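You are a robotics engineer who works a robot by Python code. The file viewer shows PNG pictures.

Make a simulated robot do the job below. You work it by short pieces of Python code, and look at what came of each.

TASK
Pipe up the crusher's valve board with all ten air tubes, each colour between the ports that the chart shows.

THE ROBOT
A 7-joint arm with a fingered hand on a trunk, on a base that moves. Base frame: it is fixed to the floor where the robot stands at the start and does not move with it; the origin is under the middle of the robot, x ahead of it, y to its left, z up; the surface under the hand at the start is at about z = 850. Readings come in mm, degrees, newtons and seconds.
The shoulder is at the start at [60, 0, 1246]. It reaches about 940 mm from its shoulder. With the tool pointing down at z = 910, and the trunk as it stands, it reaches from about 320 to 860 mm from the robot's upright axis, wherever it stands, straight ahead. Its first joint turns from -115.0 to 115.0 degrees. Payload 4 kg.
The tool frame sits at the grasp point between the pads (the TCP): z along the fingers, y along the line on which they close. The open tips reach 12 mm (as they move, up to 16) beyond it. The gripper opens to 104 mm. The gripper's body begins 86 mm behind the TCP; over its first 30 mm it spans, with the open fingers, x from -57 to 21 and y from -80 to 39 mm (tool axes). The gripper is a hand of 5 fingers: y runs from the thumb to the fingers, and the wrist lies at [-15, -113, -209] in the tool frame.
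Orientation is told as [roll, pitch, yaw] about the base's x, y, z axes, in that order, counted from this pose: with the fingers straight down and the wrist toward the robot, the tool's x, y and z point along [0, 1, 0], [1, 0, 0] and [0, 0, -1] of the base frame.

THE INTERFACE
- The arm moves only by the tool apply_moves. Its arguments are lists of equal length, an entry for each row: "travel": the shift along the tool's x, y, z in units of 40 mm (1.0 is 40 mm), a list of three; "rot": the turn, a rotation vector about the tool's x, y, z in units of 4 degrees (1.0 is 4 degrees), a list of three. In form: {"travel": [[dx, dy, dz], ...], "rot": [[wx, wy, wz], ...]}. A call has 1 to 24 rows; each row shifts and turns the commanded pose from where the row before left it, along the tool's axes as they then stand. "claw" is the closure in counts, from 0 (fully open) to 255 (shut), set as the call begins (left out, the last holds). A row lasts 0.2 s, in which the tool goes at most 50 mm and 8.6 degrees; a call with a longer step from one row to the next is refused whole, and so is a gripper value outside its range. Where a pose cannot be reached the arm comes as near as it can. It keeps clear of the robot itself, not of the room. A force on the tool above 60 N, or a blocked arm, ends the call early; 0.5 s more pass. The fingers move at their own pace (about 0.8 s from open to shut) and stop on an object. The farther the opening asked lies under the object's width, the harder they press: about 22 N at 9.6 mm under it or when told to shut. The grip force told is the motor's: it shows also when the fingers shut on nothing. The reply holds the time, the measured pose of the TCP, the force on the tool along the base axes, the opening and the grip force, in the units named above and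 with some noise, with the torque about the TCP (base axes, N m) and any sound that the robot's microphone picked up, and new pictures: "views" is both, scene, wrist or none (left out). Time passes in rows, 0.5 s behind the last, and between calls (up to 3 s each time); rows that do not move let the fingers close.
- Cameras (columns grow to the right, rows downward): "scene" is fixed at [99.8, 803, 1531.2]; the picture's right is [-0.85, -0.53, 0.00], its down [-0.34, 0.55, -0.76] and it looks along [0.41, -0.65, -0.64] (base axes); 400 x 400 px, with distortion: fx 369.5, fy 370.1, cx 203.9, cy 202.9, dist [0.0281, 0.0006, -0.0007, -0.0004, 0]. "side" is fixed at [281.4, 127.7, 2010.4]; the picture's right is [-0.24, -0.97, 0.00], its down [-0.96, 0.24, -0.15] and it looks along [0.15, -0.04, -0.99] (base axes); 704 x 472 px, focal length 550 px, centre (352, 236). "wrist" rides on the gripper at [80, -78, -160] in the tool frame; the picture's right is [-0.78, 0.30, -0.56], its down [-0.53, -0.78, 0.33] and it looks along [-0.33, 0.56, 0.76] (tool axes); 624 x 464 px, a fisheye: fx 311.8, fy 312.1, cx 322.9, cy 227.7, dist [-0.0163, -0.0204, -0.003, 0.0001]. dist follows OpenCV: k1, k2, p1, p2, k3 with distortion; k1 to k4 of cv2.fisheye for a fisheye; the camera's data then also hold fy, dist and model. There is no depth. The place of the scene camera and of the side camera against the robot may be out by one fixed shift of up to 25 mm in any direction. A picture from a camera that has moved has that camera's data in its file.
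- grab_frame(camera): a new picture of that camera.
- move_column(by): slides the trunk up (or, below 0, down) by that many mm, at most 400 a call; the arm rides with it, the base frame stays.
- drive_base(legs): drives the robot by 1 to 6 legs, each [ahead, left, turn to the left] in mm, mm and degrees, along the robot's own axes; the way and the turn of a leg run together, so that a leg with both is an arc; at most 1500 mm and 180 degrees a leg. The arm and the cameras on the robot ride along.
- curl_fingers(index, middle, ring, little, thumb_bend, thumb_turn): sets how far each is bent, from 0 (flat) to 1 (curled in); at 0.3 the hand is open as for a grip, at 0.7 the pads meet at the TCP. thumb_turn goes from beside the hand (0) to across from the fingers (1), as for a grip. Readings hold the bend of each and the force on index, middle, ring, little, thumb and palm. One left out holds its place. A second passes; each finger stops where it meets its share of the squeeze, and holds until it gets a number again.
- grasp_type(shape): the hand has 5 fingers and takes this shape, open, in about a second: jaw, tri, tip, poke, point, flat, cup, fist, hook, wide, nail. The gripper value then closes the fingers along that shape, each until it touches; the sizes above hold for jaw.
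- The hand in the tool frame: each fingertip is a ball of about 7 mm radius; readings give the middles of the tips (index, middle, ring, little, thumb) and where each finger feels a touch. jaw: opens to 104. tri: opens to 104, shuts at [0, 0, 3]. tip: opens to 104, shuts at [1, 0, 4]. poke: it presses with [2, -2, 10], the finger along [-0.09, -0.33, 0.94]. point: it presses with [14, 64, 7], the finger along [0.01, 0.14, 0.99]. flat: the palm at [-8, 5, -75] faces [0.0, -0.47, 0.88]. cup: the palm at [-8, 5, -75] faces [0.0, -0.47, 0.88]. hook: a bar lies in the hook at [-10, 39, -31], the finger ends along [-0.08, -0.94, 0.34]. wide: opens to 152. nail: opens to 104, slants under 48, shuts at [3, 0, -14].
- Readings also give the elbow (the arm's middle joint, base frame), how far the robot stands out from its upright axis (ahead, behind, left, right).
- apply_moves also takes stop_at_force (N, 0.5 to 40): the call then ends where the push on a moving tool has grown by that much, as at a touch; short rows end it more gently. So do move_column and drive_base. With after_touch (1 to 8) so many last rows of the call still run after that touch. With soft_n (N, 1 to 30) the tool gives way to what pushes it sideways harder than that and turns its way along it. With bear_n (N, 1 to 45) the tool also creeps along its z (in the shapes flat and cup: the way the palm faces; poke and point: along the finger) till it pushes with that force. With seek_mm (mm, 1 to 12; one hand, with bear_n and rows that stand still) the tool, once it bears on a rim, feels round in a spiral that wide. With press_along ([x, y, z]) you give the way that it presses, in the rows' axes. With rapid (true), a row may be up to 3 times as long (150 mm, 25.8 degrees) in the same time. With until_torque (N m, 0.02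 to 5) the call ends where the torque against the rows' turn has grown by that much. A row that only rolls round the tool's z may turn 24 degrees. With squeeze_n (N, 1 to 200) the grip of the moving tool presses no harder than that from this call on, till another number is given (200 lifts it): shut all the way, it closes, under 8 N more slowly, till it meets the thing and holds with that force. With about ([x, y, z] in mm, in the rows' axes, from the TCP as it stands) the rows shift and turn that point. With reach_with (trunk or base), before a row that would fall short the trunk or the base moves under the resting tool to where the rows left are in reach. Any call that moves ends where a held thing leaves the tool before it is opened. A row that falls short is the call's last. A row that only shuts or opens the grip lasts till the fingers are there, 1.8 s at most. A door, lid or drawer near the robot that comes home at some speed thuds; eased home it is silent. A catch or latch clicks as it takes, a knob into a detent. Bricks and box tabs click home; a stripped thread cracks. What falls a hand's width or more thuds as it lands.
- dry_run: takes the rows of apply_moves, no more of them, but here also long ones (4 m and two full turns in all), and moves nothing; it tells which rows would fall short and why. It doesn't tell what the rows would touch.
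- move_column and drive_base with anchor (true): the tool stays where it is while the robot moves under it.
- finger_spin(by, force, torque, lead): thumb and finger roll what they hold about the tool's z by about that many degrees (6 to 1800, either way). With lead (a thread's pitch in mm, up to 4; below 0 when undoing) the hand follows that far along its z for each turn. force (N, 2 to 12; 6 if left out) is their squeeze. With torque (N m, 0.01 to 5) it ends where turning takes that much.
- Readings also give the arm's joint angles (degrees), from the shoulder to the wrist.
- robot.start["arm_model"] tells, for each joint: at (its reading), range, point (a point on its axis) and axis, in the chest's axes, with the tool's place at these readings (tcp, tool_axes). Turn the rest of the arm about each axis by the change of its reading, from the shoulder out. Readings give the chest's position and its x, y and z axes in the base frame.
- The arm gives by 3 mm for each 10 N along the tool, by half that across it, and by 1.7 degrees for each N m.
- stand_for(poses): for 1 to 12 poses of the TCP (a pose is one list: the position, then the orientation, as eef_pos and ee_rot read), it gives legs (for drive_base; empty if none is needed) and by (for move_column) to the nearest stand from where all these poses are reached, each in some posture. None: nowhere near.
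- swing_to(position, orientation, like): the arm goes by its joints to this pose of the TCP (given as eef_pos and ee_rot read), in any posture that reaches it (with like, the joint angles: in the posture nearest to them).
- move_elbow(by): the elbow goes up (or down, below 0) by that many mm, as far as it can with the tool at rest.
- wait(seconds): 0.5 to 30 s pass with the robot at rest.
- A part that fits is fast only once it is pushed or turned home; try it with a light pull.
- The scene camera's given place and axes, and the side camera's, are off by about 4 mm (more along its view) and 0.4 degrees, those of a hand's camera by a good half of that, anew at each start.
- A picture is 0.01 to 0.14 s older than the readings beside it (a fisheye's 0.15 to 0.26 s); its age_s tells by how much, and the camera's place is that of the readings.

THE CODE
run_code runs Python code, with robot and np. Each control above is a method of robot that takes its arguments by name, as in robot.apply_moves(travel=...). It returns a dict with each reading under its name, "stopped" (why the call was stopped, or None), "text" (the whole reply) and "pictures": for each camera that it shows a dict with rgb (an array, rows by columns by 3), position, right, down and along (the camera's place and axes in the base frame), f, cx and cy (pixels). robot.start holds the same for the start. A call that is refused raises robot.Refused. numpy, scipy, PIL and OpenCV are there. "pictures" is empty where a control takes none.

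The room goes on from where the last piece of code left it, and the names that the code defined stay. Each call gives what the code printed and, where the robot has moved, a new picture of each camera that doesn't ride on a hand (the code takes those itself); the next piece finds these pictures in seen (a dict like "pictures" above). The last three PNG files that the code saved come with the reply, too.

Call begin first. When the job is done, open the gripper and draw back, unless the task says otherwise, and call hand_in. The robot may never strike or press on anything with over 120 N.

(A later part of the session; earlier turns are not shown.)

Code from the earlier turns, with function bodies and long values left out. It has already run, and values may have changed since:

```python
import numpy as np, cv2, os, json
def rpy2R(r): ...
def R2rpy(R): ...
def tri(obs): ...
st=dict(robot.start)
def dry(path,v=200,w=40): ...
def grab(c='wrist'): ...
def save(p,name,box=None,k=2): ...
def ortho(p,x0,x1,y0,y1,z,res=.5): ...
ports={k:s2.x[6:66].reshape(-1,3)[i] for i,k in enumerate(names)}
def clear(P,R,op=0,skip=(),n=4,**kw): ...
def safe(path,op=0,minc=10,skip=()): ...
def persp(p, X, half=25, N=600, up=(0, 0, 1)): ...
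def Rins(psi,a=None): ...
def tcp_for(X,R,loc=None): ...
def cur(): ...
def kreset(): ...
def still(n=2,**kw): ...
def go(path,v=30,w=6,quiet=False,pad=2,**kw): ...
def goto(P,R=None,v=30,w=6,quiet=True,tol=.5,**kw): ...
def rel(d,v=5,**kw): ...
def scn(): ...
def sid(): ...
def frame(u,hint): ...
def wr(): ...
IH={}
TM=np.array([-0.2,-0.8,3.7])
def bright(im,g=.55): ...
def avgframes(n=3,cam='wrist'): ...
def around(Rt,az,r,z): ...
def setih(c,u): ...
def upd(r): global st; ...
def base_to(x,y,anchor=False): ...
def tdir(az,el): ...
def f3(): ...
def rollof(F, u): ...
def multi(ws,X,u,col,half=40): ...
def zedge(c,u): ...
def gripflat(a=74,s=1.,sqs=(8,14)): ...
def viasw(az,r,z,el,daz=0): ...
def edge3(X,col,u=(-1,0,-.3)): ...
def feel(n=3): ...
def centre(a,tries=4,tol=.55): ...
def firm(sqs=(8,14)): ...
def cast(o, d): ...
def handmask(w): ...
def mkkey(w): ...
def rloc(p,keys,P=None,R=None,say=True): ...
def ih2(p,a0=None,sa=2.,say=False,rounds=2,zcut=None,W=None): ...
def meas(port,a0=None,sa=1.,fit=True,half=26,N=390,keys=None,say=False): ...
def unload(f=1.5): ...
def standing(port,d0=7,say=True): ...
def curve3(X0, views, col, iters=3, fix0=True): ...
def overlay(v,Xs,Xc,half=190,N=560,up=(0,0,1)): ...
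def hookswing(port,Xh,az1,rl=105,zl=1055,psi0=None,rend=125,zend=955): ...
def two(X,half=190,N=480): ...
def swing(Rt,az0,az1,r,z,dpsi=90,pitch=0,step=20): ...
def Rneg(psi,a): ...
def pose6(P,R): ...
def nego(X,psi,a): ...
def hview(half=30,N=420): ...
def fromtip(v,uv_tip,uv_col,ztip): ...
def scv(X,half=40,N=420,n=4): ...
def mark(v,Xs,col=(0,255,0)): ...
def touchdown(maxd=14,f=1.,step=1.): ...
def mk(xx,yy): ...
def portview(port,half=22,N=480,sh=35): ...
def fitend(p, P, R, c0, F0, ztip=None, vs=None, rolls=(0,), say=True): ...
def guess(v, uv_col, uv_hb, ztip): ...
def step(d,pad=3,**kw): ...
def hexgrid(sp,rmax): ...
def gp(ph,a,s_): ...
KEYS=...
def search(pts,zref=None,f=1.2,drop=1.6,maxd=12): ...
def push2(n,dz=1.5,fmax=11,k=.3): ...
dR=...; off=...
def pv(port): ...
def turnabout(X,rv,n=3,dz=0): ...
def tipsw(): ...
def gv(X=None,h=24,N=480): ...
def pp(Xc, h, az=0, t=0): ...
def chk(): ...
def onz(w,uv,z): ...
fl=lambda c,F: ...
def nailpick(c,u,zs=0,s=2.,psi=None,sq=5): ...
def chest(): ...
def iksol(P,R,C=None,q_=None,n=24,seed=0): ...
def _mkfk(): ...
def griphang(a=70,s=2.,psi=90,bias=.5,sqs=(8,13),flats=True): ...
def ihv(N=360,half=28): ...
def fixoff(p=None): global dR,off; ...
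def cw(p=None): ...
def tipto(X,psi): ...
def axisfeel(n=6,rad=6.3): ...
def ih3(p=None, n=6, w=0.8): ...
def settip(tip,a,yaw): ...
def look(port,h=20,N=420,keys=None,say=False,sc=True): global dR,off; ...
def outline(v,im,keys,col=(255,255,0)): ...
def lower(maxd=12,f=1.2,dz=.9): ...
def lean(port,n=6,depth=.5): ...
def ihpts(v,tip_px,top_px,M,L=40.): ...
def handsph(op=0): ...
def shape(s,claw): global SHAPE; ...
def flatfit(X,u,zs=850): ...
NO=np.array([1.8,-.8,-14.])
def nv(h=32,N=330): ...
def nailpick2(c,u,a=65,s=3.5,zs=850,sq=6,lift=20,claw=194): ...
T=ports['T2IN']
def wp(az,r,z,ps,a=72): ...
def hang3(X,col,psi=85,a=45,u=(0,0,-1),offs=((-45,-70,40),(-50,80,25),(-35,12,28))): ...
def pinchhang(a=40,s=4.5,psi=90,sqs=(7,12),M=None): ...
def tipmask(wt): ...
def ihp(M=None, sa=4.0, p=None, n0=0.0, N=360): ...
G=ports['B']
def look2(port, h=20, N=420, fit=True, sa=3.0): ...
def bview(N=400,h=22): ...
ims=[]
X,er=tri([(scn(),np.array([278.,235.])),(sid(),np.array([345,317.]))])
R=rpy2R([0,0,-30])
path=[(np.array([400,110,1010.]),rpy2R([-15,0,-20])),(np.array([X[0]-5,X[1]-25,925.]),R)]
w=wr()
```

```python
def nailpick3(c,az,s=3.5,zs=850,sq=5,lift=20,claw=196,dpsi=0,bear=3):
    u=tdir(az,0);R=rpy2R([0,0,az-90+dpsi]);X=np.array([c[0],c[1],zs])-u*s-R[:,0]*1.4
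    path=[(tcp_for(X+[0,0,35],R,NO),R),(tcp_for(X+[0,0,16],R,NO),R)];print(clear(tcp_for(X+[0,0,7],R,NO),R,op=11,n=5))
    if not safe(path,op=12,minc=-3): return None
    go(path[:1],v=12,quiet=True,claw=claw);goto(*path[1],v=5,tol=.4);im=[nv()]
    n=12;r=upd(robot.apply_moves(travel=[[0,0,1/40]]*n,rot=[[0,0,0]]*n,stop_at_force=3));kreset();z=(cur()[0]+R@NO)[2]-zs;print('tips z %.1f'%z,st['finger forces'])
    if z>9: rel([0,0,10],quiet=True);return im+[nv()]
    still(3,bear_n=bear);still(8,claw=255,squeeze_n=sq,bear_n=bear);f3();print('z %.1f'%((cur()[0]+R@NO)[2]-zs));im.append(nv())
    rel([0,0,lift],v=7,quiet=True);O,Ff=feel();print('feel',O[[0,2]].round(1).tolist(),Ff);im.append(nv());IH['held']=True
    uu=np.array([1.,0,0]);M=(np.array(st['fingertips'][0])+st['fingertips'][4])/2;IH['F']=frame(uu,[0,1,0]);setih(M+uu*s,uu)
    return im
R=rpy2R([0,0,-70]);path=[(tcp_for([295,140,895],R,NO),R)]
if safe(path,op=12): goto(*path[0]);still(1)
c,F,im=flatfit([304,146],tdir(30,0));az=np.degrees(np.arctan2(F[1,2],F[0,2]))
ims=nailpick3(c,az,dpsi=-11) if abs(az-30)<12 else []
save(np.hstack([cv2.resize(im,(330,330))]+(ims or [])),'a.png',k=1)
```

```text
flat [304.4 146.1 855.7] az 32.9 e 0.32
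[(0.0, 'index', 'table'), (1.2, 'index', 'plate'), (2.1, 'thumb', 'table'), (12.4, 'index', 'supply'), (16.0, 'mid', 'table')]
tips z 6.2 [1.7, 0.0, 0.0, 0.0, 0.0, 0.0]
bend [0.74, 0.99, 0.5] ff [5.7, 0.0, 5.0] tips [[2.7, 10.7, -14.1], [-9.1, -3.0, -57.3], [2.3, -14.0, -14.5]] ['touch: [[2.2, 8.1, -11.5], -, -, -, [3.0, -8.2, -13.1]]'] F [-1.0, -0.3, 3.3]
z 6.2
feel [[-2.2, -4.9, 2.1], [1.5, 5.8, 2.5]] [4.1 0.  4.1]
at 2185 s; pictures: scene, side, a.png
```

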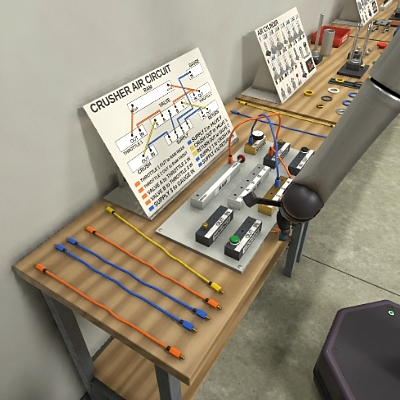

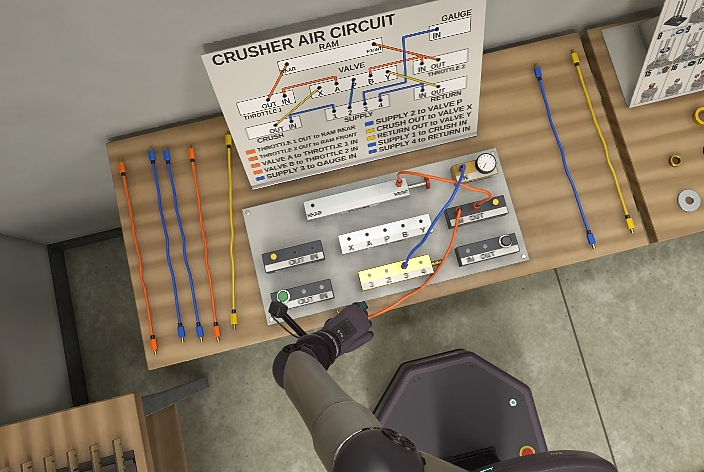

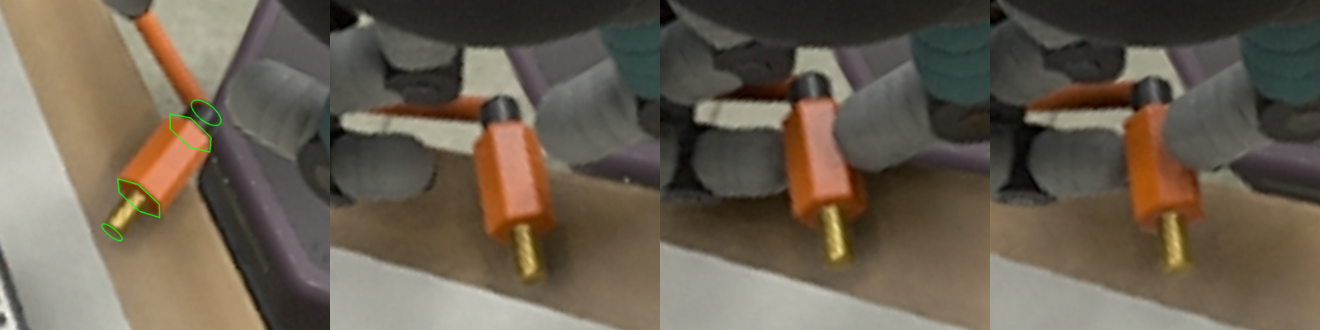

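```python
NM=IH['c'].copy()
def wq(X,ps):
    R=rpy2R([0,0,ps]);return (tcp_for(X,R,NM),R)
path=[wq([270,130,880],-60),wq([225,70,860],-35),wq([205,0,810],-15),wq([215,-50,750],0)]
if safe(path,op=3,minc=8):
    go(path,v=9,w=3,quiet=True);chk();print(st['stopped']);still(6,claw=150);IH['held']=False
    path=[(cur()[0]+[-25,45,10],cur()[1]),(cur()[0]+[-35,60,100],cur()[1])]
    if safe(path,op=30): go(path,v=10,quiet=True,stop_at_force=3)
    shape('tri',205);upd(robot.wait(seconds=3))
save(two([280,-60,800],170),'a.png',k=1);save(bright(grab()['rgb'],.7),'b.png',k=1);print(st['joint angles'])
```

```text
ff [4.5, 0.0, 4.9] tips [[3.9, 9.0, -14.4], [-9.1, -3.0, -57.3], [3.5, -13.6, -15.3]] F [-0.3  0.1 -0.5] q [-40.0, 92.0, -18.0, 121.0, 8.0, -61.0, 40.0]
None
[-50.5, 72.4, -14.0, 136.4, 16.5, -54.9, 36.4]
at 2209 s; pictures: scene, side, a.png, b.png
```

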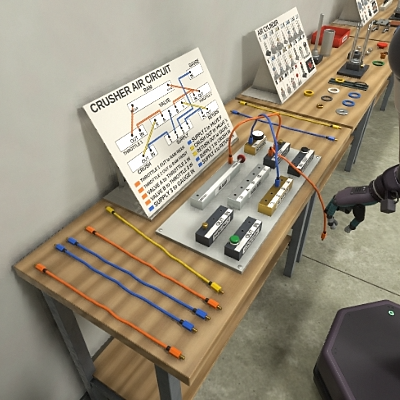

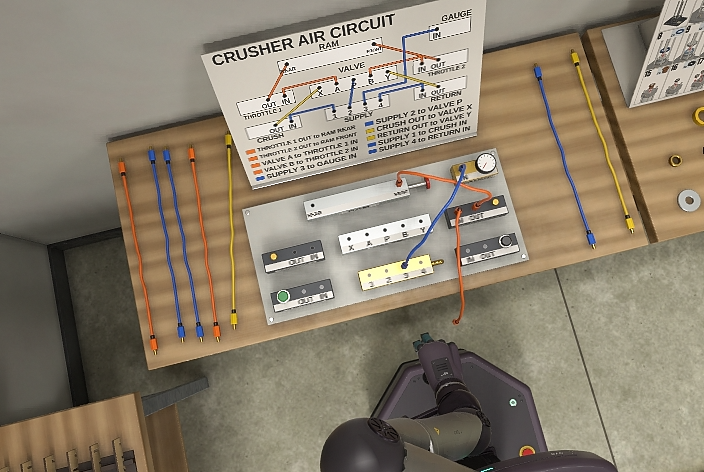

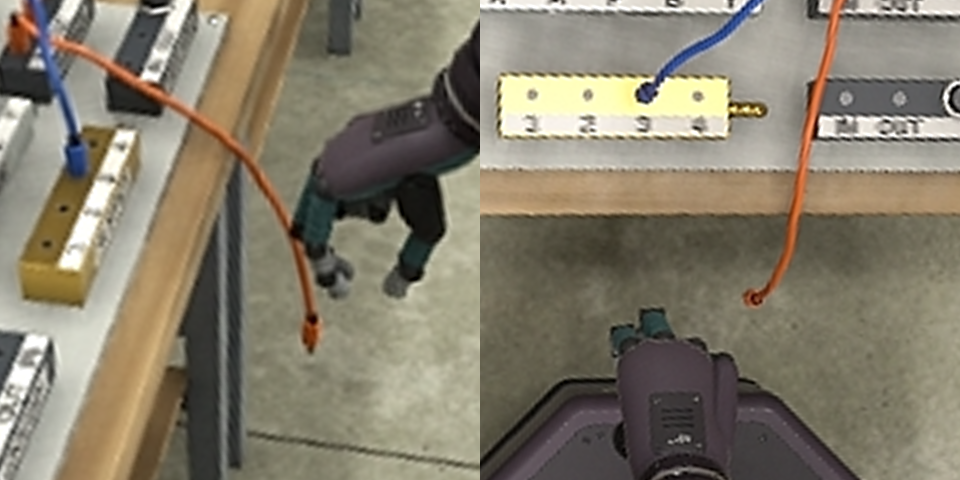

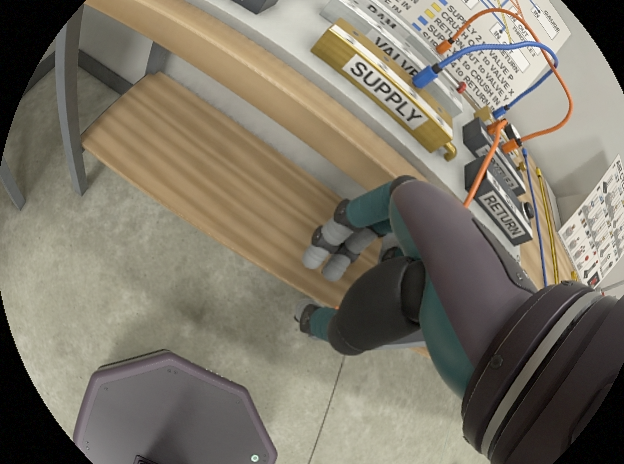

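```python
X,er=tri([(scn(),np.array([323.,235.])),(sid(),np.array([456,321.]))]);print(X,er)
base_to(-160,60,anchor=False) if False else None
Rg=Rins(70,50);P=tcp_for(X+[-45,-10,70],Rg,TM)
for C in ([-141,-100,1240],[-165,100,1240],[-165,-200,1240]):
    for nm,P_,R_ in (('hang',tcp_for(X,Rg,TM),Rg),('edge',tcp_for([280,-415,836],Rins(105,50),TM),Rins(105,50)),('edge0',tcp_for([280,-415,836],Rins(105,8),TM),Rins(105,8))):
        for o in iksol(P_,R_,C,n=8)[:1]: print(C,nm,round(o[0]),o[1].round(),o[2].round())
print(dry([(cur()[0]+[0,-30,20],rpy2R([-20,0,35])),(P,Rg),(tcp_for(X,Rg,TM),Rg)])[:300])
```

```text
[ 233.9 -108.2  675.8] [0.07406007201749888, 0.08433025963885502]
[-141, -100, 1240] hang 44 [  47.  111.    9.  102.  -54.  -67. -101.] [ 142. -336. 1113.]
[-141, -100, 1240] edge 33 [ 57.  83.  -9.  67.  57.  82. 139.] [ 109. -390. 1284.]
[-141, -100, 1240] edge0 33 [  75.   92.   56.   62.  -39.   78. -139.] [   8. -438. 1228.]
[-165, 100, 1240] hang 52 [ 56. 101.  -3.  85. -77. -63. -70.] [  87. -183. 1171.]
[-165, -200, 1240] hang 40 [  22.  113.   16.  101.  -34.  -75. -100.] [ 192. -321. 1102.]
[-165, -200, 1240] edge 44 [  53.   77.   -1.   84. -120.  -68.  -46.] [ 101. -472. 1316.]
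[-165, -200, 1240] edge0 39 [  73.   91.   57.   76.  -40.   67. -127.] [  -1. -533. 1236.]
would fall short: row 1, 2, 3, 4, 5 (row 1: the arm would meet the robot's body; short by 5.0 mm and 6.0 degrees; another posture of the arm reaches the last pose; with reach_with the robot looks for a place from which the rows are in reach)
fingertips at the last pose, as now bent (base frame): [[2
at 2209 s; pictures: scene, side
```

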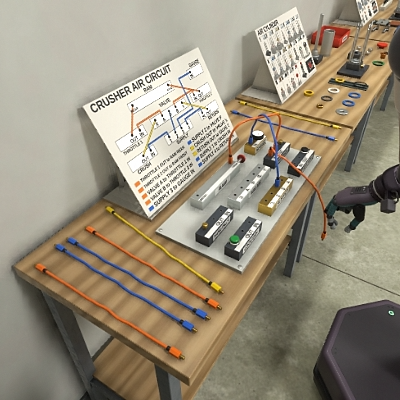

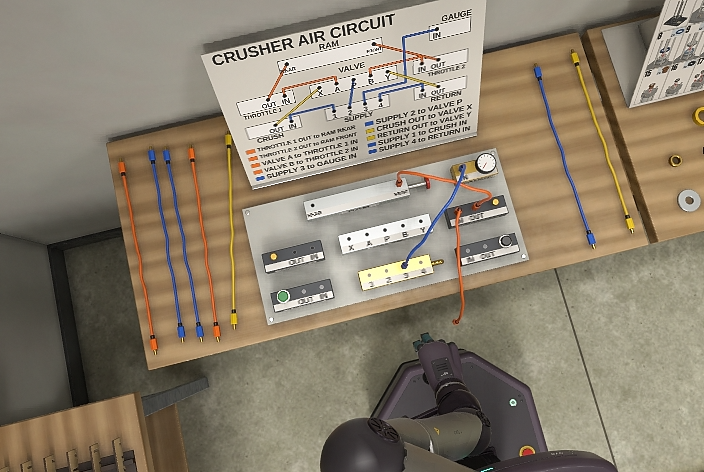

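```python
base_to(-160,70);Rg=Rins(80,55);P=tcp_for(X+[-55,-10,150],Rg,TM)
o=iksol(P,Rg,q_=np.array([56,95,-3,90,-77,-63,-70.]));print(o)
try:
    upd(robot.swing_to(position=P.tolist(),orientation=R2rpy(Rg).tolist(),like=o[0][1].tolist()));kreset();print(st['joint angles'])
    ims=hang3(X,'o',psi=80,a=55,offs=((-40,-70,45),(-45,80,25),(-30,20,42)))
    if ims: save(np.hstack(ims),'a.png',k=1.2)
except robot.Refused as e: print('refused',e)
```

```text
base [-161.6, 71.1, 0.2] [161.3, 175.8, 834.9]
[(42.3983613453435, array([ 62. ,  79.9,  -7.7, 109.6, -92.2, -69.7, -77.9]), array([  62.2, -230.7, 1302.2]))]
[61.2, 79.4, -8.1, 110.5, -91.4, -70.1, -78.3]
multi [ 233.1 -106.5  679.5] u [  -1.    -0.4 -100. ] px [0.4 0.2 0.4] rolls [-18. -21. -24.] e [0.08, 0.07, 0.1]
flats az 50.6556757721209
at 2223 s; pictures: scene, side, a.png
```

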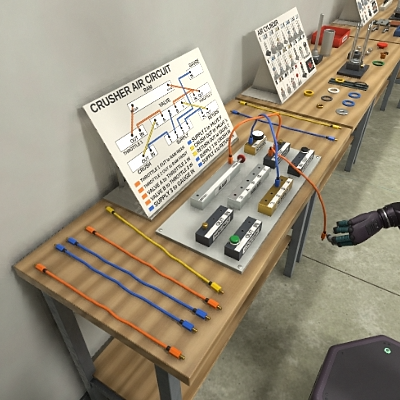

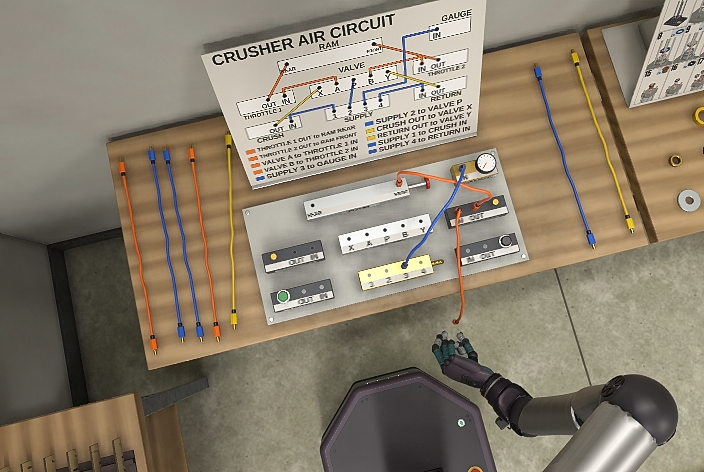

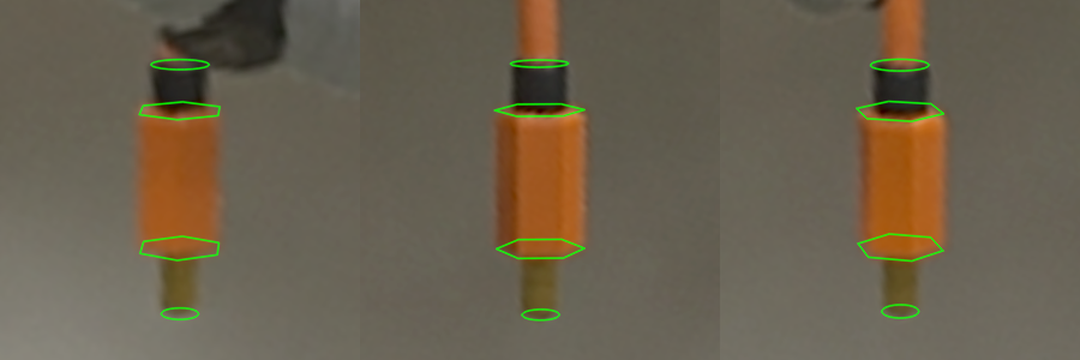

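```python
ims=griphang(85,1.,105,bias=.8,sqs=(7,))
if ims: save(np.hstack(ims),'a.png',k=1.2)
def ap(az,r,z,h): return pp(around(T,az,r,z),h)
pathA=[ap(178,245,730,198),ap(181,285,830,195),ap(186,308,930,192),ap(195,305,1030,190),ap(215,303,1040,190),ap(238,305,1030,195),ap(238,326,930,195),ap(238,334,870,195),ap(238.3,333,836,195)]
print(safe(pathA,op=2,minc=3))
```

```text
[(98.5, 'thumb', 'rail'), (100.8, 'mid', 'rail')] [-84.4  -0.  110.7]
NOT OK (98.5, 'thumb', 'rail', [230.0, -107.0, 681.0]) would fall short: row 2, 3, 4 (row 2: the arm would meet the robot's body; short by 18.0 mm and 14.0 degrees; the last pose is in reach with the trunk moved by -50.0 mm; with reach_with the robot looks for a place from which the rows are in reach)
fingertips at the last pose, as now bent (base frame): [[226.0, -90.0, 671.0], [227.0, -90.0, 689.0], [183.0, -132.0, 711.0], [178.0, -135.0, 723.0], [238.0, -123.0, 681.0]]
NOT OK (-8.1, 'thumb', 'table', [295.0, -408.0, 842.0]) would fall short: row 2, 8, 9, 10 (row 2: the arm would meet the robot's body; short by 5.0 mm and 6.0 degrees; the last pose is in reach with the trunk moved by -250.0 mm; with reach_with the robot looks for a place from which the rows are in reach)
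fingertips at the last pose, as now bent (base frame): [[293.0, -390.0, 834.0], [292.0, -390.0, 852.0], [242.0, -428.0, 868.0], [236.0, -431.0, 879.0], [300.0, -424.0, 843.0]]
False
at 2223 s; pictures: scene, side
```

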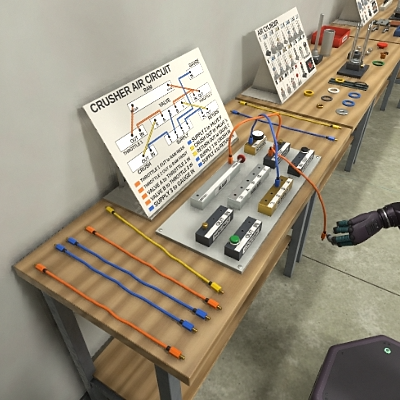

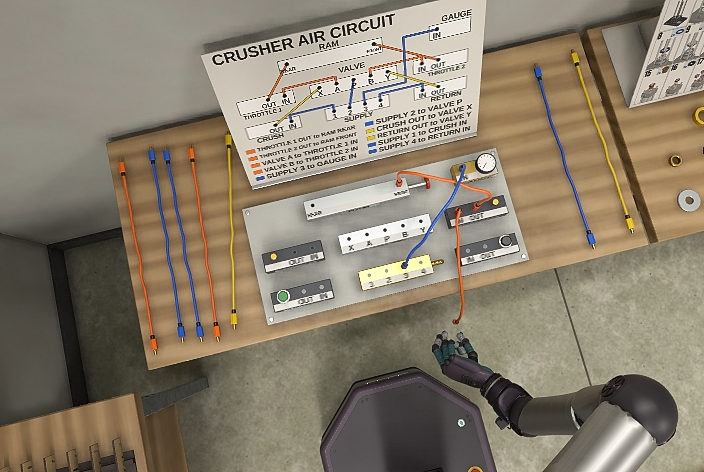

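```python
upd(robot.move_column(by=-150,anchor=True));kreset();still(2)
ims=hang3(IH['ec'],'o',psi=80,a=55,offs=((-40,-70,45),(-45,80,25),(-30,20,42)))
ims=griphang(83,1.,105,bias=.8,sqs=(7,))
if ims:
    save(np.hstack(ims),'a.png',k=1.2)
    pathA=[ap(178,245,730,198),ap(181,285,830,195),ap(186,308,930,192),ap(195,305,1030,190),ap(215,303,1040,190),ap(238,305,1030,195),ap(238,326,930,195),ap(238,334,870,195),ap(238,336,836,195)]
    print(safe(pathA,op=2,minc=3))
```

```text
multi [ 233.9 -106.4  679.7] u [  -1.5   -0.8 -100. ] px [0.3 0.5 0.9] rolls [-10. -21. -22.] e [0.07, 0.08, 0.1]
flats az 47.78497861507786
[(98.3, 'thumb', 'rail'), (99.2, 'mid', 'rail')] [-82.    0.2 107.8]
a 83.0 yaw 0.8 s -0.1 c [-0.3 -0.5  3.6] tip [21.3 -0.2  6.3] e 0.08
feel [-0.7 -2.1  2. ] [1.3 1.1 2.4]
bend [0.67, 0.68, 0.66] ff [3.1, 2.9, 6.0] tips [[9.3, 10.4, 3.9], [-8.4, 9.4, 4.4], [-0.2, -12.5, 3.2]] ['touch: [[8.8, 5.0, 3.0], [-8.0, 5.4, 2.2], -, -, [-0.5, -8.8, 4.2]]'] F [0.2, 0.7, -0.1]
a 82.8 yaw -1.8 s 0.4 c [ 0.2 -1.8  3.6] tip [21.8 -2.5  6.4] e 0.08
NOT OK (12.2, 'thumb', 'table', [275.0, -413.0, 854.0]) would fall short: row 8, 9 (row 8: joint 5, 6 at its end (1 is at the shoulder); short by 7.0 mm and 0.0 degrees; the last pose is in reach with the trunk moved by -50.0 mm; with reach_with the robot looks for a place from which the rows are in reach)
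fingertips at the last pose, as now bent (base frame): [[273.0, -403.0, 828.0], [275.0, -403.0, 845.0], [215.0, -435.0, 870.0], [212.0, -436.0, 883.0], [279.0, -425.0, 837.0]]
False
at 2243 s; pictures: scene, side, a.png
```

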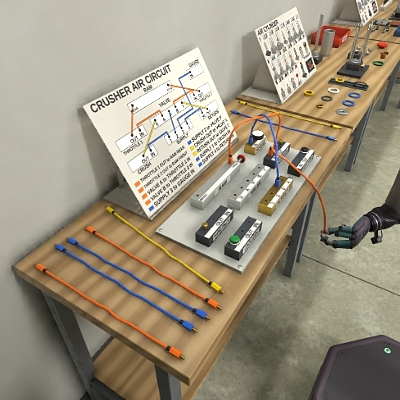

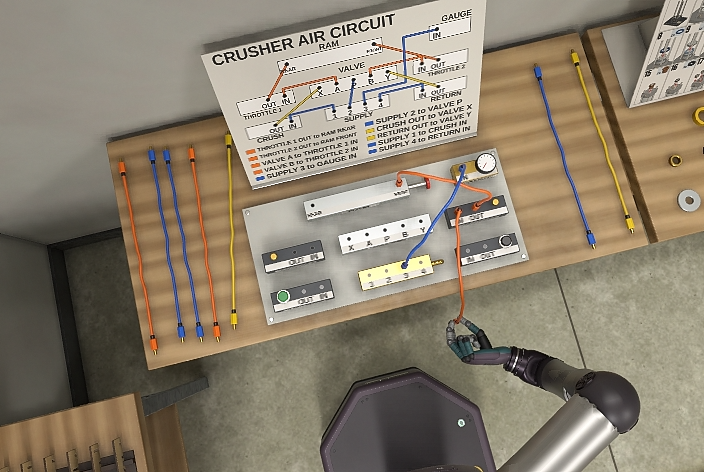

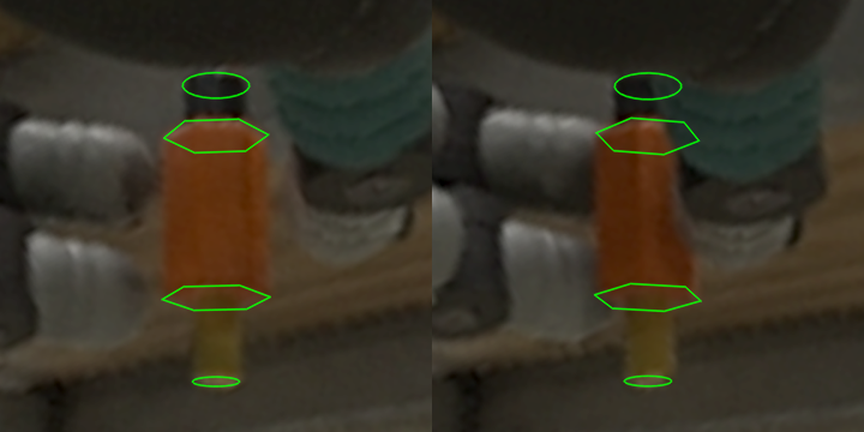

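```python
if safe(pathA[:5],op=2,minc=8):
    go(pathA[:5],v=12,w=3,quiet=True,stop_at_force=4);chk()
    if not st['stopped']:
        upd(robot.move_column(by=110,anchor=True));kreset();base_to(-160,-140,anchor=True);chk()
        pathB=[ap(238,303,1030,192),ap(238,324,930,190),ap(238,332,870,190),ap(238,334,838,190)]
        if safe(pathB,op=2,minc=3): go(pathB,v=10,w=3,quiet=True,stop_at_force=2.5);chk()
ih2(avgframes(2),83,2.);save(np.hstack([ihv(480),two([370,-280,880],200)]),'a.png',k=1)
```

```text
ff [3.2, 2.7, 6.3] tips [[8.8, 11.1, 3.5], [-8.4, 9.4, 4.4], [1.7, -13.3, 3.3]] F [-0.2  0.2  0. ] q [85.0, 51.0, 13.0, 81.0, -124.0, -106.0, -39.0]
base [-158.8, -143.3, -0.1] [203.0, -299.2, 1041.4]
ff [3.2, 2.7, 6.0] tips [[8.8, 10.1, 3.7], [-8.4, 9.4, 4.4], [1.7, -13.3, 3.3]] F [-0.1  0.  -0.2] q [82.0, 50.0, 14.0, 120.0, -122.0, -81.0, -70.0]
ff [3.1, 2.8, 6.1] tips [[8.8, 10.1, 3.7], [-8.4, 9.4, 4.4], [1.7, -13.3, 3.3]] F [-0.3 -0.1  0.1] q [73.0, 88.0, 11.0, 74.0, -124.0, -86.0, -63.0]
a 82.4 yaw -1.3 s 0.5 c [ 0.3 -1.3  3.6] tip [21.9 -1.8  6.5] e 0.14
at 2286 s; pictures: scene, side, a.png
```

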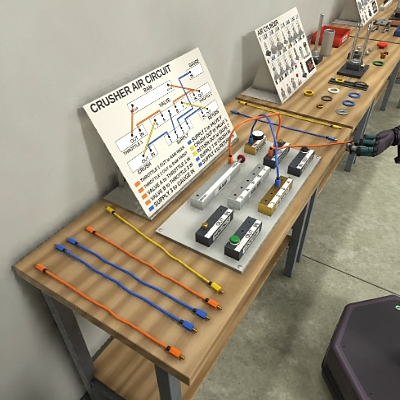

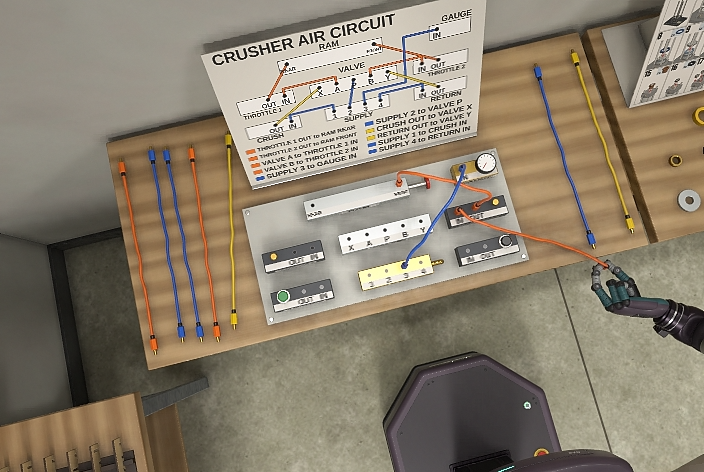

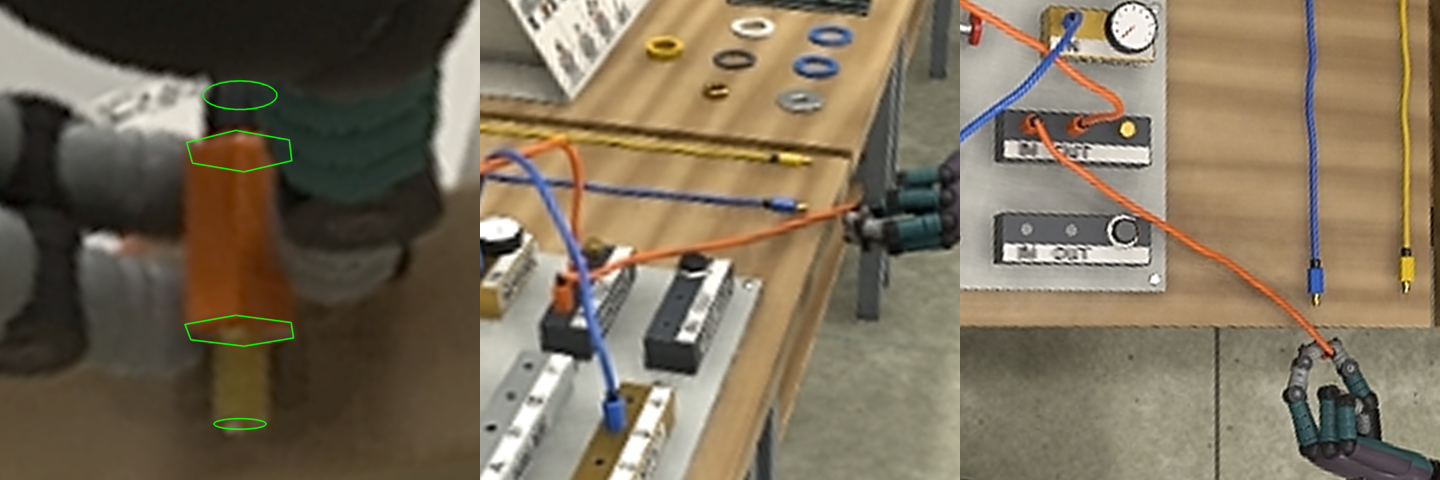

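```python
step([0,0,-3]);still(6,claw=195,squeeze_n=12);IH['held']=False;X=cur()[0]+cur()[1]@IH['c'];im0=bright(persp(wr(),X,45,360)['rgb'],.7)
rel([-40,-8,8],v=6,quiet=True,stop_at_force=2);still(5,claw=205)
ims=hang3(X+[-3,-3,-2],'o',psi=100,a=45,offs=((-35,-70,50),(-40,80,30),(-28,20,45)))
if ims: save(np.hstack([cv2.resize(im0,(300,300))]+ims),'a.png',k=1.1)
```

```text
Traceback (most recent call last):
  File "code290", line 3, in <module>
    ims=hang3(X+[-3,-3,-2],'o',psi=100,a=45,offs=((-35,-70,50),(-40,80,30),(-28,20,45)))
  File "code272", line 6, in hang3
    c,F,ims=multi(ws,X,u,col);IH.update(ec=c,eF=F,ws=ws);print('flats az',np.degrees(np.arctan2(F[1,0],F[0,0]))%60);return ims
            ~~~~~^^^^^^^^^^^^
  File "code121", line 8, in multi
    X,er=tri([(w,proj(w,w['position']+ds[i]*200)[0]) for w,i in zip(ws,ok)]);u=np.array(u,float);u/=np.linalg.norm(u)
         ~~~^^^^^^^^^^^^^^^^^^^^^^^^^^^^^^^^^^^^^^^^^^^^^^^^^^^^^^^^^^^^^^^^
  File "code2", line 43, in tri
    X=np.linalg.solve(A,b)
numpy.linalg.LinAlgError: Singular matrix
at 2304 s; pictures: scene, side
```

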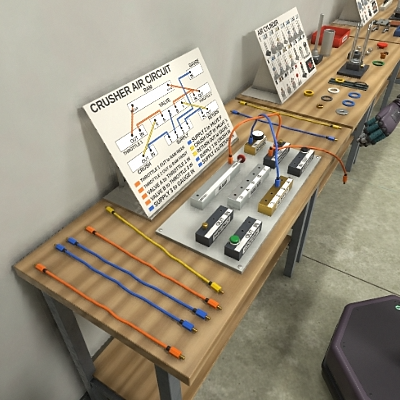

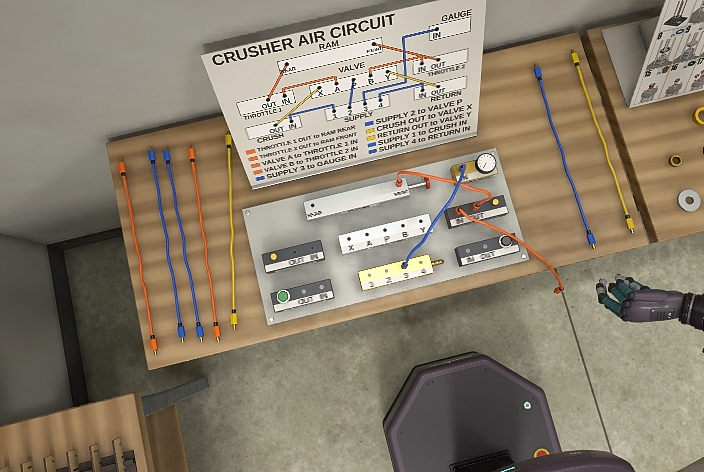

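```python
G=ports['B']
for h in (108,115,122):
    for a in (70,73):
        R_=Rins(h-90,a);print(h,a,clear(tcp_for(G+[0,0,16.5],R_,TM),R_,op=2,n=5))
X,er=tri([(scn(),np.array([347.,179.])),(sid(),np.array([559,290.]))]);print(X,er)
upd(robot.move_column(by=-60,anchor=True));kreset()
ims=hang3(X+[0,3,8],'o',psi=85,a=55,offs=((-40,-70,45),(-45,80,25),(-30,20,42)))
if ims: save(np.hstack(ims),'a.png',k=1.1)
```

```text
108 70 [(1.1, 'index', 'valve'), (6.0, 'cam', 'plate'), (9.2, 'thumb', 'valve'), (11.3, 'cam', 'crush'), (13.3, 'cam', 'table')]
108 73 [(-3.1, 'cam', 'plate'), (1.0, 'index', 'valve'), (3.1, 'cam', 'table'), (9.2, 'thumb', 'valve'), (11.3, 'cam', 'crush')]
115 70 [(1.1, 'index', 'valve'), (9.2, 'thumb', 'valve'), (13.5, 'cam', 'table'), (15.6, 'thumb', 'P_S3'), (17.2, 'cam', 'plate')]
115 73 [(0.9, 'index', 'valve'), (3.3, 'cam', 'table'), (9.2, 'thumb', 'valve'), (10.9, 'cam', 'plate'), (15.6, 'thumb', 'P_S3')]
122 70 [(1.1, 'index', 'valve'), (9.0, 'thumb', 'P_S3'), (9.2, 'thumb', 'valve'), (17.4, 'mid', 'valve'), (18.2, 'cam', 'table')]
122 73 [(0.9, 'index', 'valve'), (9.0, 'thumb', 'P_S3'), (9.1, 'cam', 'table'), (9.2, 'thumb', 'valve'), (17.5, 'mid', 'valve')]
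[ 244.4 -341.2  748.2] [1.0385901899910233, 1.524685098105236]
multi [ 251.  -337.9  754. ] u [-15.3   9.3 -98.4] px [0.3 0.6 0.5] rolls [10. 10. 12.] e [0.04, 0.07, 0.06]
flats az 19.47710502842574
at 2314 s; pictures: scene, side, a.png
```

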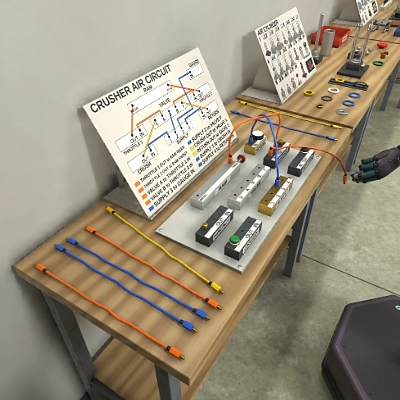

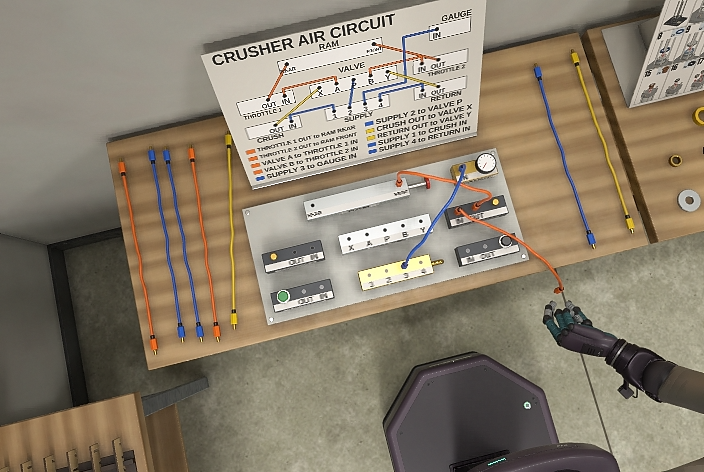

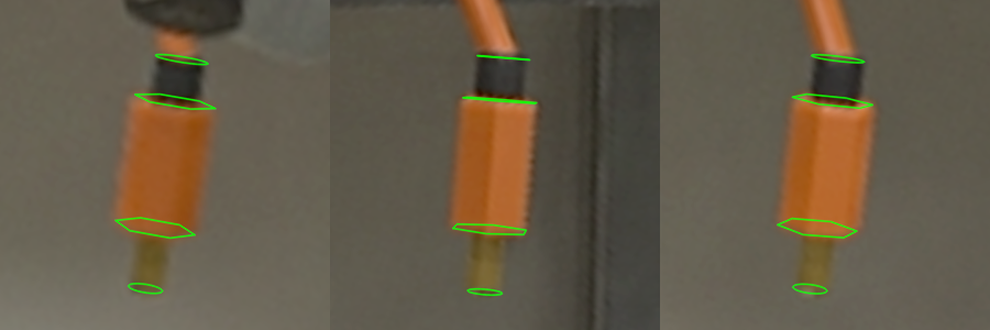

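```python
ims=griphang(73,1.5,80,bias=.8,sqs=(7,))
if ims:
    O,Ff=feel(6);nz=np.array([-np.cos(np.radians(73)),0,np.sin(np.radians(73))]);print(O@nz,Ff);save(np.hstack(ims),'a.png',k=1.2)
```

```text
[(46.3, 'mid', 'table'), (52.0, 'mid', 'rail')] [-63.4  -3.7  79.5]
a 73.2 yaw -0.3 s 0.9 c [ 0.7 -0.2  4. ] tip [21.6 -0.3 10.3] e 0.18
feel [-13.    nan -12.2] [4.6 0.  4.8]
bend [0.7, 0.71, 0.7] ff [4.8, 0.0, 4.9] tips [[9.9, 2.5, 4.1], [-8.8, 3.4, 3.0], [0.6, -8.1, 2.6]] ['touch: [[8.3, 4.2, -10.2], -, -, -, [1.7, -6.8, -9.5]]'] F [-0.1, -0.4, 0.3]
a 73.2 yaw 5.5 s 2.8 c [2.5 0.  4.2] tip [23.3  2.1 10.5] e 0.21
[-12.9   nan -11.5] [4.6 0.  4.9]
at 2321 s; pictures: scene, side, a.png
```

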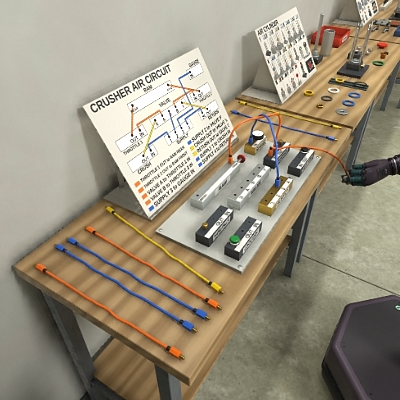

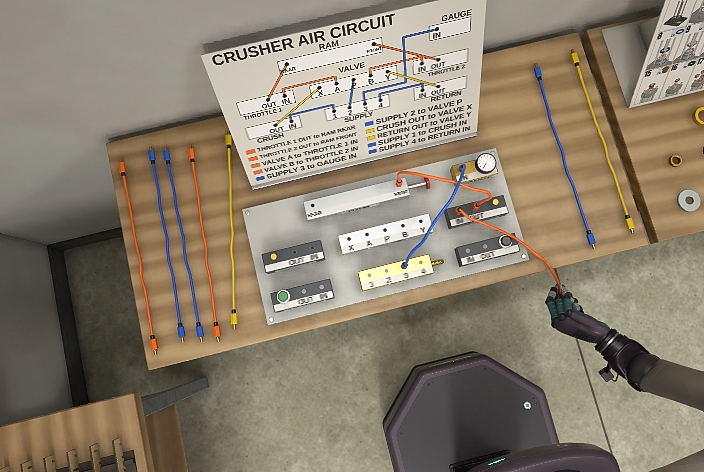

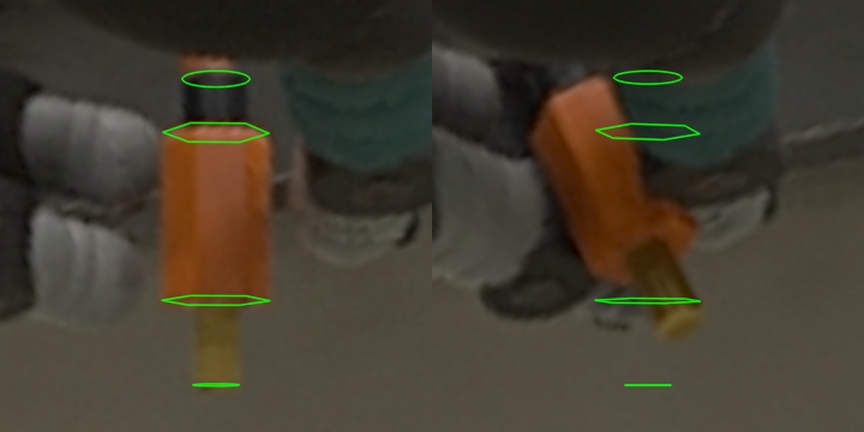

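```python
def backout(d=45):
    IH['held']=False;still(5,claw=180,squeeze_n=12);p_,R_=cur();n=R_[:,2]*[1,1,0];n/=np.linalg.norm(n);go([(p_-n*d,R_)],v=6,quiet=True,stop_at_force=2);still(8,claw=205)
backout();upd(robot.wait(seconds=3))
ims=hang3(IH['ec'],'o',psi=85,a=55,offs=((-40,-70,45),(-45,80,25),(-30,20,42)))
im2=griphang(73,1.5,80,bias=.3,sqs=(7,))
if im2:
    O,Ff=feel(6);print(O@nz,Ff);save(np.hstack(im2),'a.png',k=1.2)
```

```text
multi [ 244.3 -341.2  753. ] u [-34.9 -31.4 -88.3] px [0.3 0.3 0.7] rolls [-25. -27. -25.] e [0.05, 0.12, 0.12]
flats az 34.88708922506683
[(58.8, 'thumb', 'table'), (60.3, 'mid', 'table')] [-49.3  15.4 100.8]
a 72.7 yaw 0.4 s 1.3 c [ 0.9 -1.5  4.3] tip [21.7 -1.3 10.8] e 0.23
feel [ 2.8 -0.4  2.5] [1.  1.8 2.7]
bend [0.69, 0.68, 0.66] ff [2.3, 4.4, 6.2] tips [[8.2, 7.8, 4.1], [-9.2, 10.0, 4.0], [0.2, -12.7, 2.3]] ['touch: [[7.2, 3.3, 6.6], [-8.6, 4.9, 2.0], -, -, [-1.2, -7.9, 5.0]]'] F [0.7, 0.6, 0.2]
a 72.5 yaw -0.6 s 0.6 c [ 0.3 -3.8  4. ] tip [21.1 -4.1 10.5] e 0.20
[ 3.  -2.4  3.3] [2.3 4.4 6.2]
at 2346 s; pictures: scene, side, a.png
```

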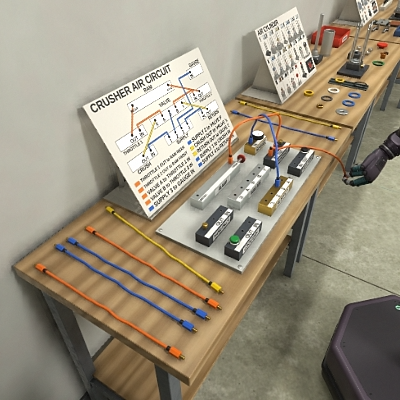

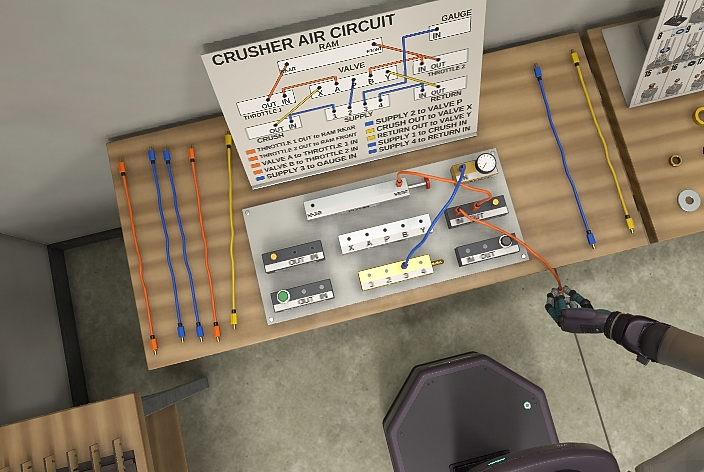

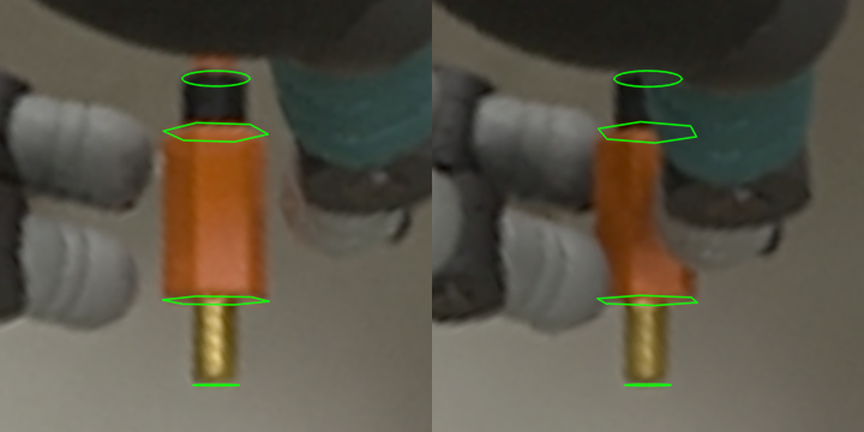

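```python
setih(IH['c']+[0,1,1.2],[np.sin(np.radians(70)),-.03,np.cos(np.radians(70))])
path=[pp([225,-330,810],185,45,10),pp([230,-312,910],180),pp([290,-250,1010],165),pp([350,-140,1080],140),pp([425,-35,1095],122),pp([452,-5,1075],118),pp([455,-10,1000],118)]
if safe(path,op=2,minc=8):
    go(path[:4],v=16,w=5,quiet=True);chk()
    if not st['stopped']: go(path[4:],v=14,w=4,quiet=True);chk()
still(1);w=fixoff();KEYS.append(mkkey(w));ih2(avgframes(2),66,4.);save(np.hstack([ihv(480),two([440,-70,960],170)]),'a.png',k=1);save(bright(w['rgb'],.7),'b.png',k=1.2)
```

```text
ff [1.6, 4.5, 6.2] tips [[8.9, 7.9, 4.3], [-8.9, 8.7, 4.2], [0.2, -12.7, 2.3]] F [ 0.   0.  -0.1] q [33.0, 18.0, 46.0, 142.0, 18.0, -53.0, -96.0]
ff [0.9, 5.3, 6.2] tips [[8.6, 7.2, 2.9], [-9.2, 9.9, 3.7], [0.0, -11.6, 2.7]] F [-0.3 -0.1  0.1] q [-5.0, 54.0, 39.0, 102.0, 54.0, -81.0, -119.0]
locate [-0.7  1.3  0. ] [-0.01, 0.24, 0.08] {'X': 0.0, 'A': 0.5, 'P': 0.6, 'B': 0.2, 'Y': 0.1, 'S1': 0.2, 'S2': 0.2, 'S4': 0.2, 'RIN': 0.3, 'ROUT': 0.6}
a 56.3 yaw 7.4 s -1.1 c [-1.1 -3.3  3.7] tip [16.9 -0.5 15.6] e 0.31
at 2359 s; pictures: scene, side, a.png, b.png
```

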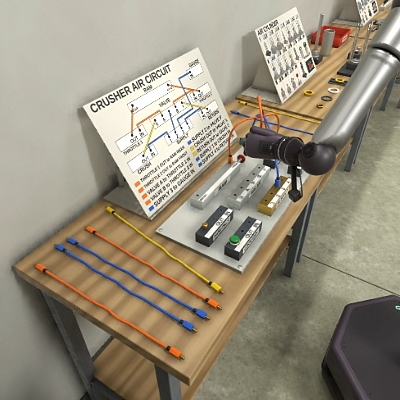

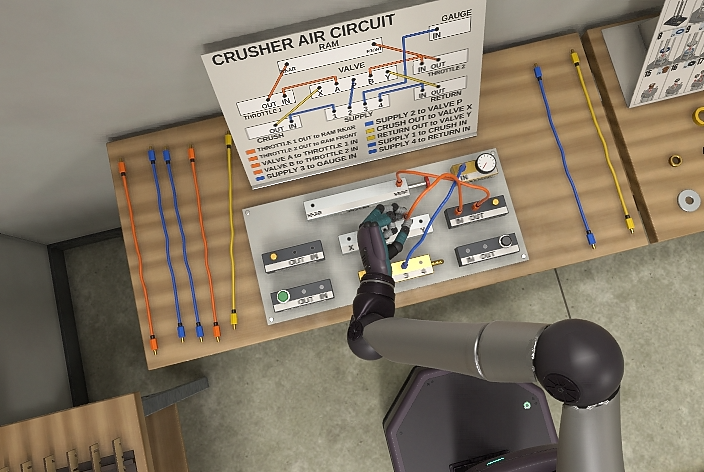

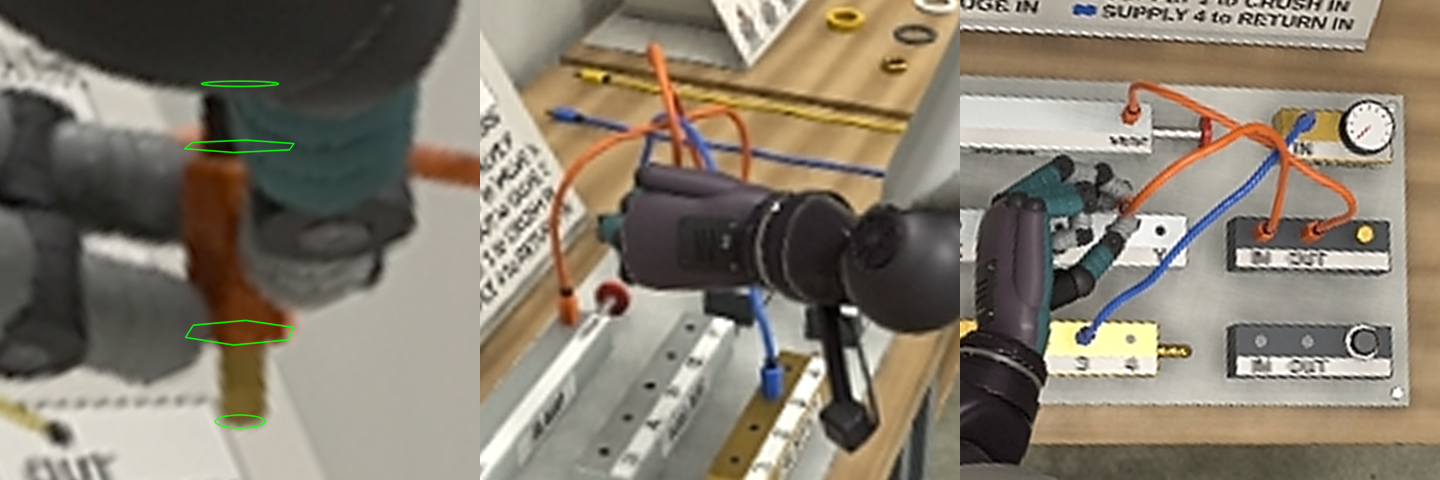

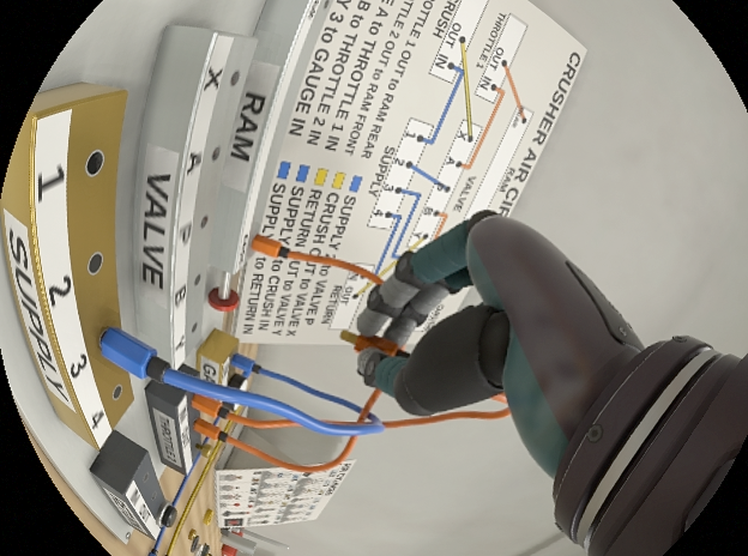

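```python
settip([17.5,-.2,16.8],57,-2)
path=[tipto(G+[0,0,30],27),tipto(G+[0,0,6],27)]
if safe(path,op=2,minc=2): go(path,v=10,w=3,quiet=True,stop_at_force=3);still(1);chk()
A_,N_=axisfeel(4);print(A_)
im=look('B',24,480,sc=False,say=True);tip=cur()[0]+off+dR@cur()[1]@IH['tip']
save(np.hstack([im,bright(mark(persp(avgframes(3,'side') if False else sid(),G+[0,0,30],35,480,up=(1,0,0)),[tip+[0,0,40],ports['Y']]),.8)]),'a.png',k=1.2)
```

```text
ff [0.8, 5.4, 6.2] tips [[9.3, 6.6, 3.1], [-9.0, 9.1, 2.8], [0.1, -12.4, 1.2]] F [-0.1  0.6 -0.3] q [-1.0, 61.0, 39.0, 101.0, 51.0, -74.0, -109.0]
[[ 4.6 -0.7 11.3]
 [-6.9 -0.9  3.1]
 [-4.3 -0.5  6.6]]
rloc [-0.3  1.6 -0. ] [0.01, 0.08, -0.1] n 174 near 43 med px 0.12
tip-port [0.4 0.4 6.5] tilt [0.2 0. ] F [-0.5 -0.3 -0.1]
at 2364 s; pictures: scene, side, a.png
```

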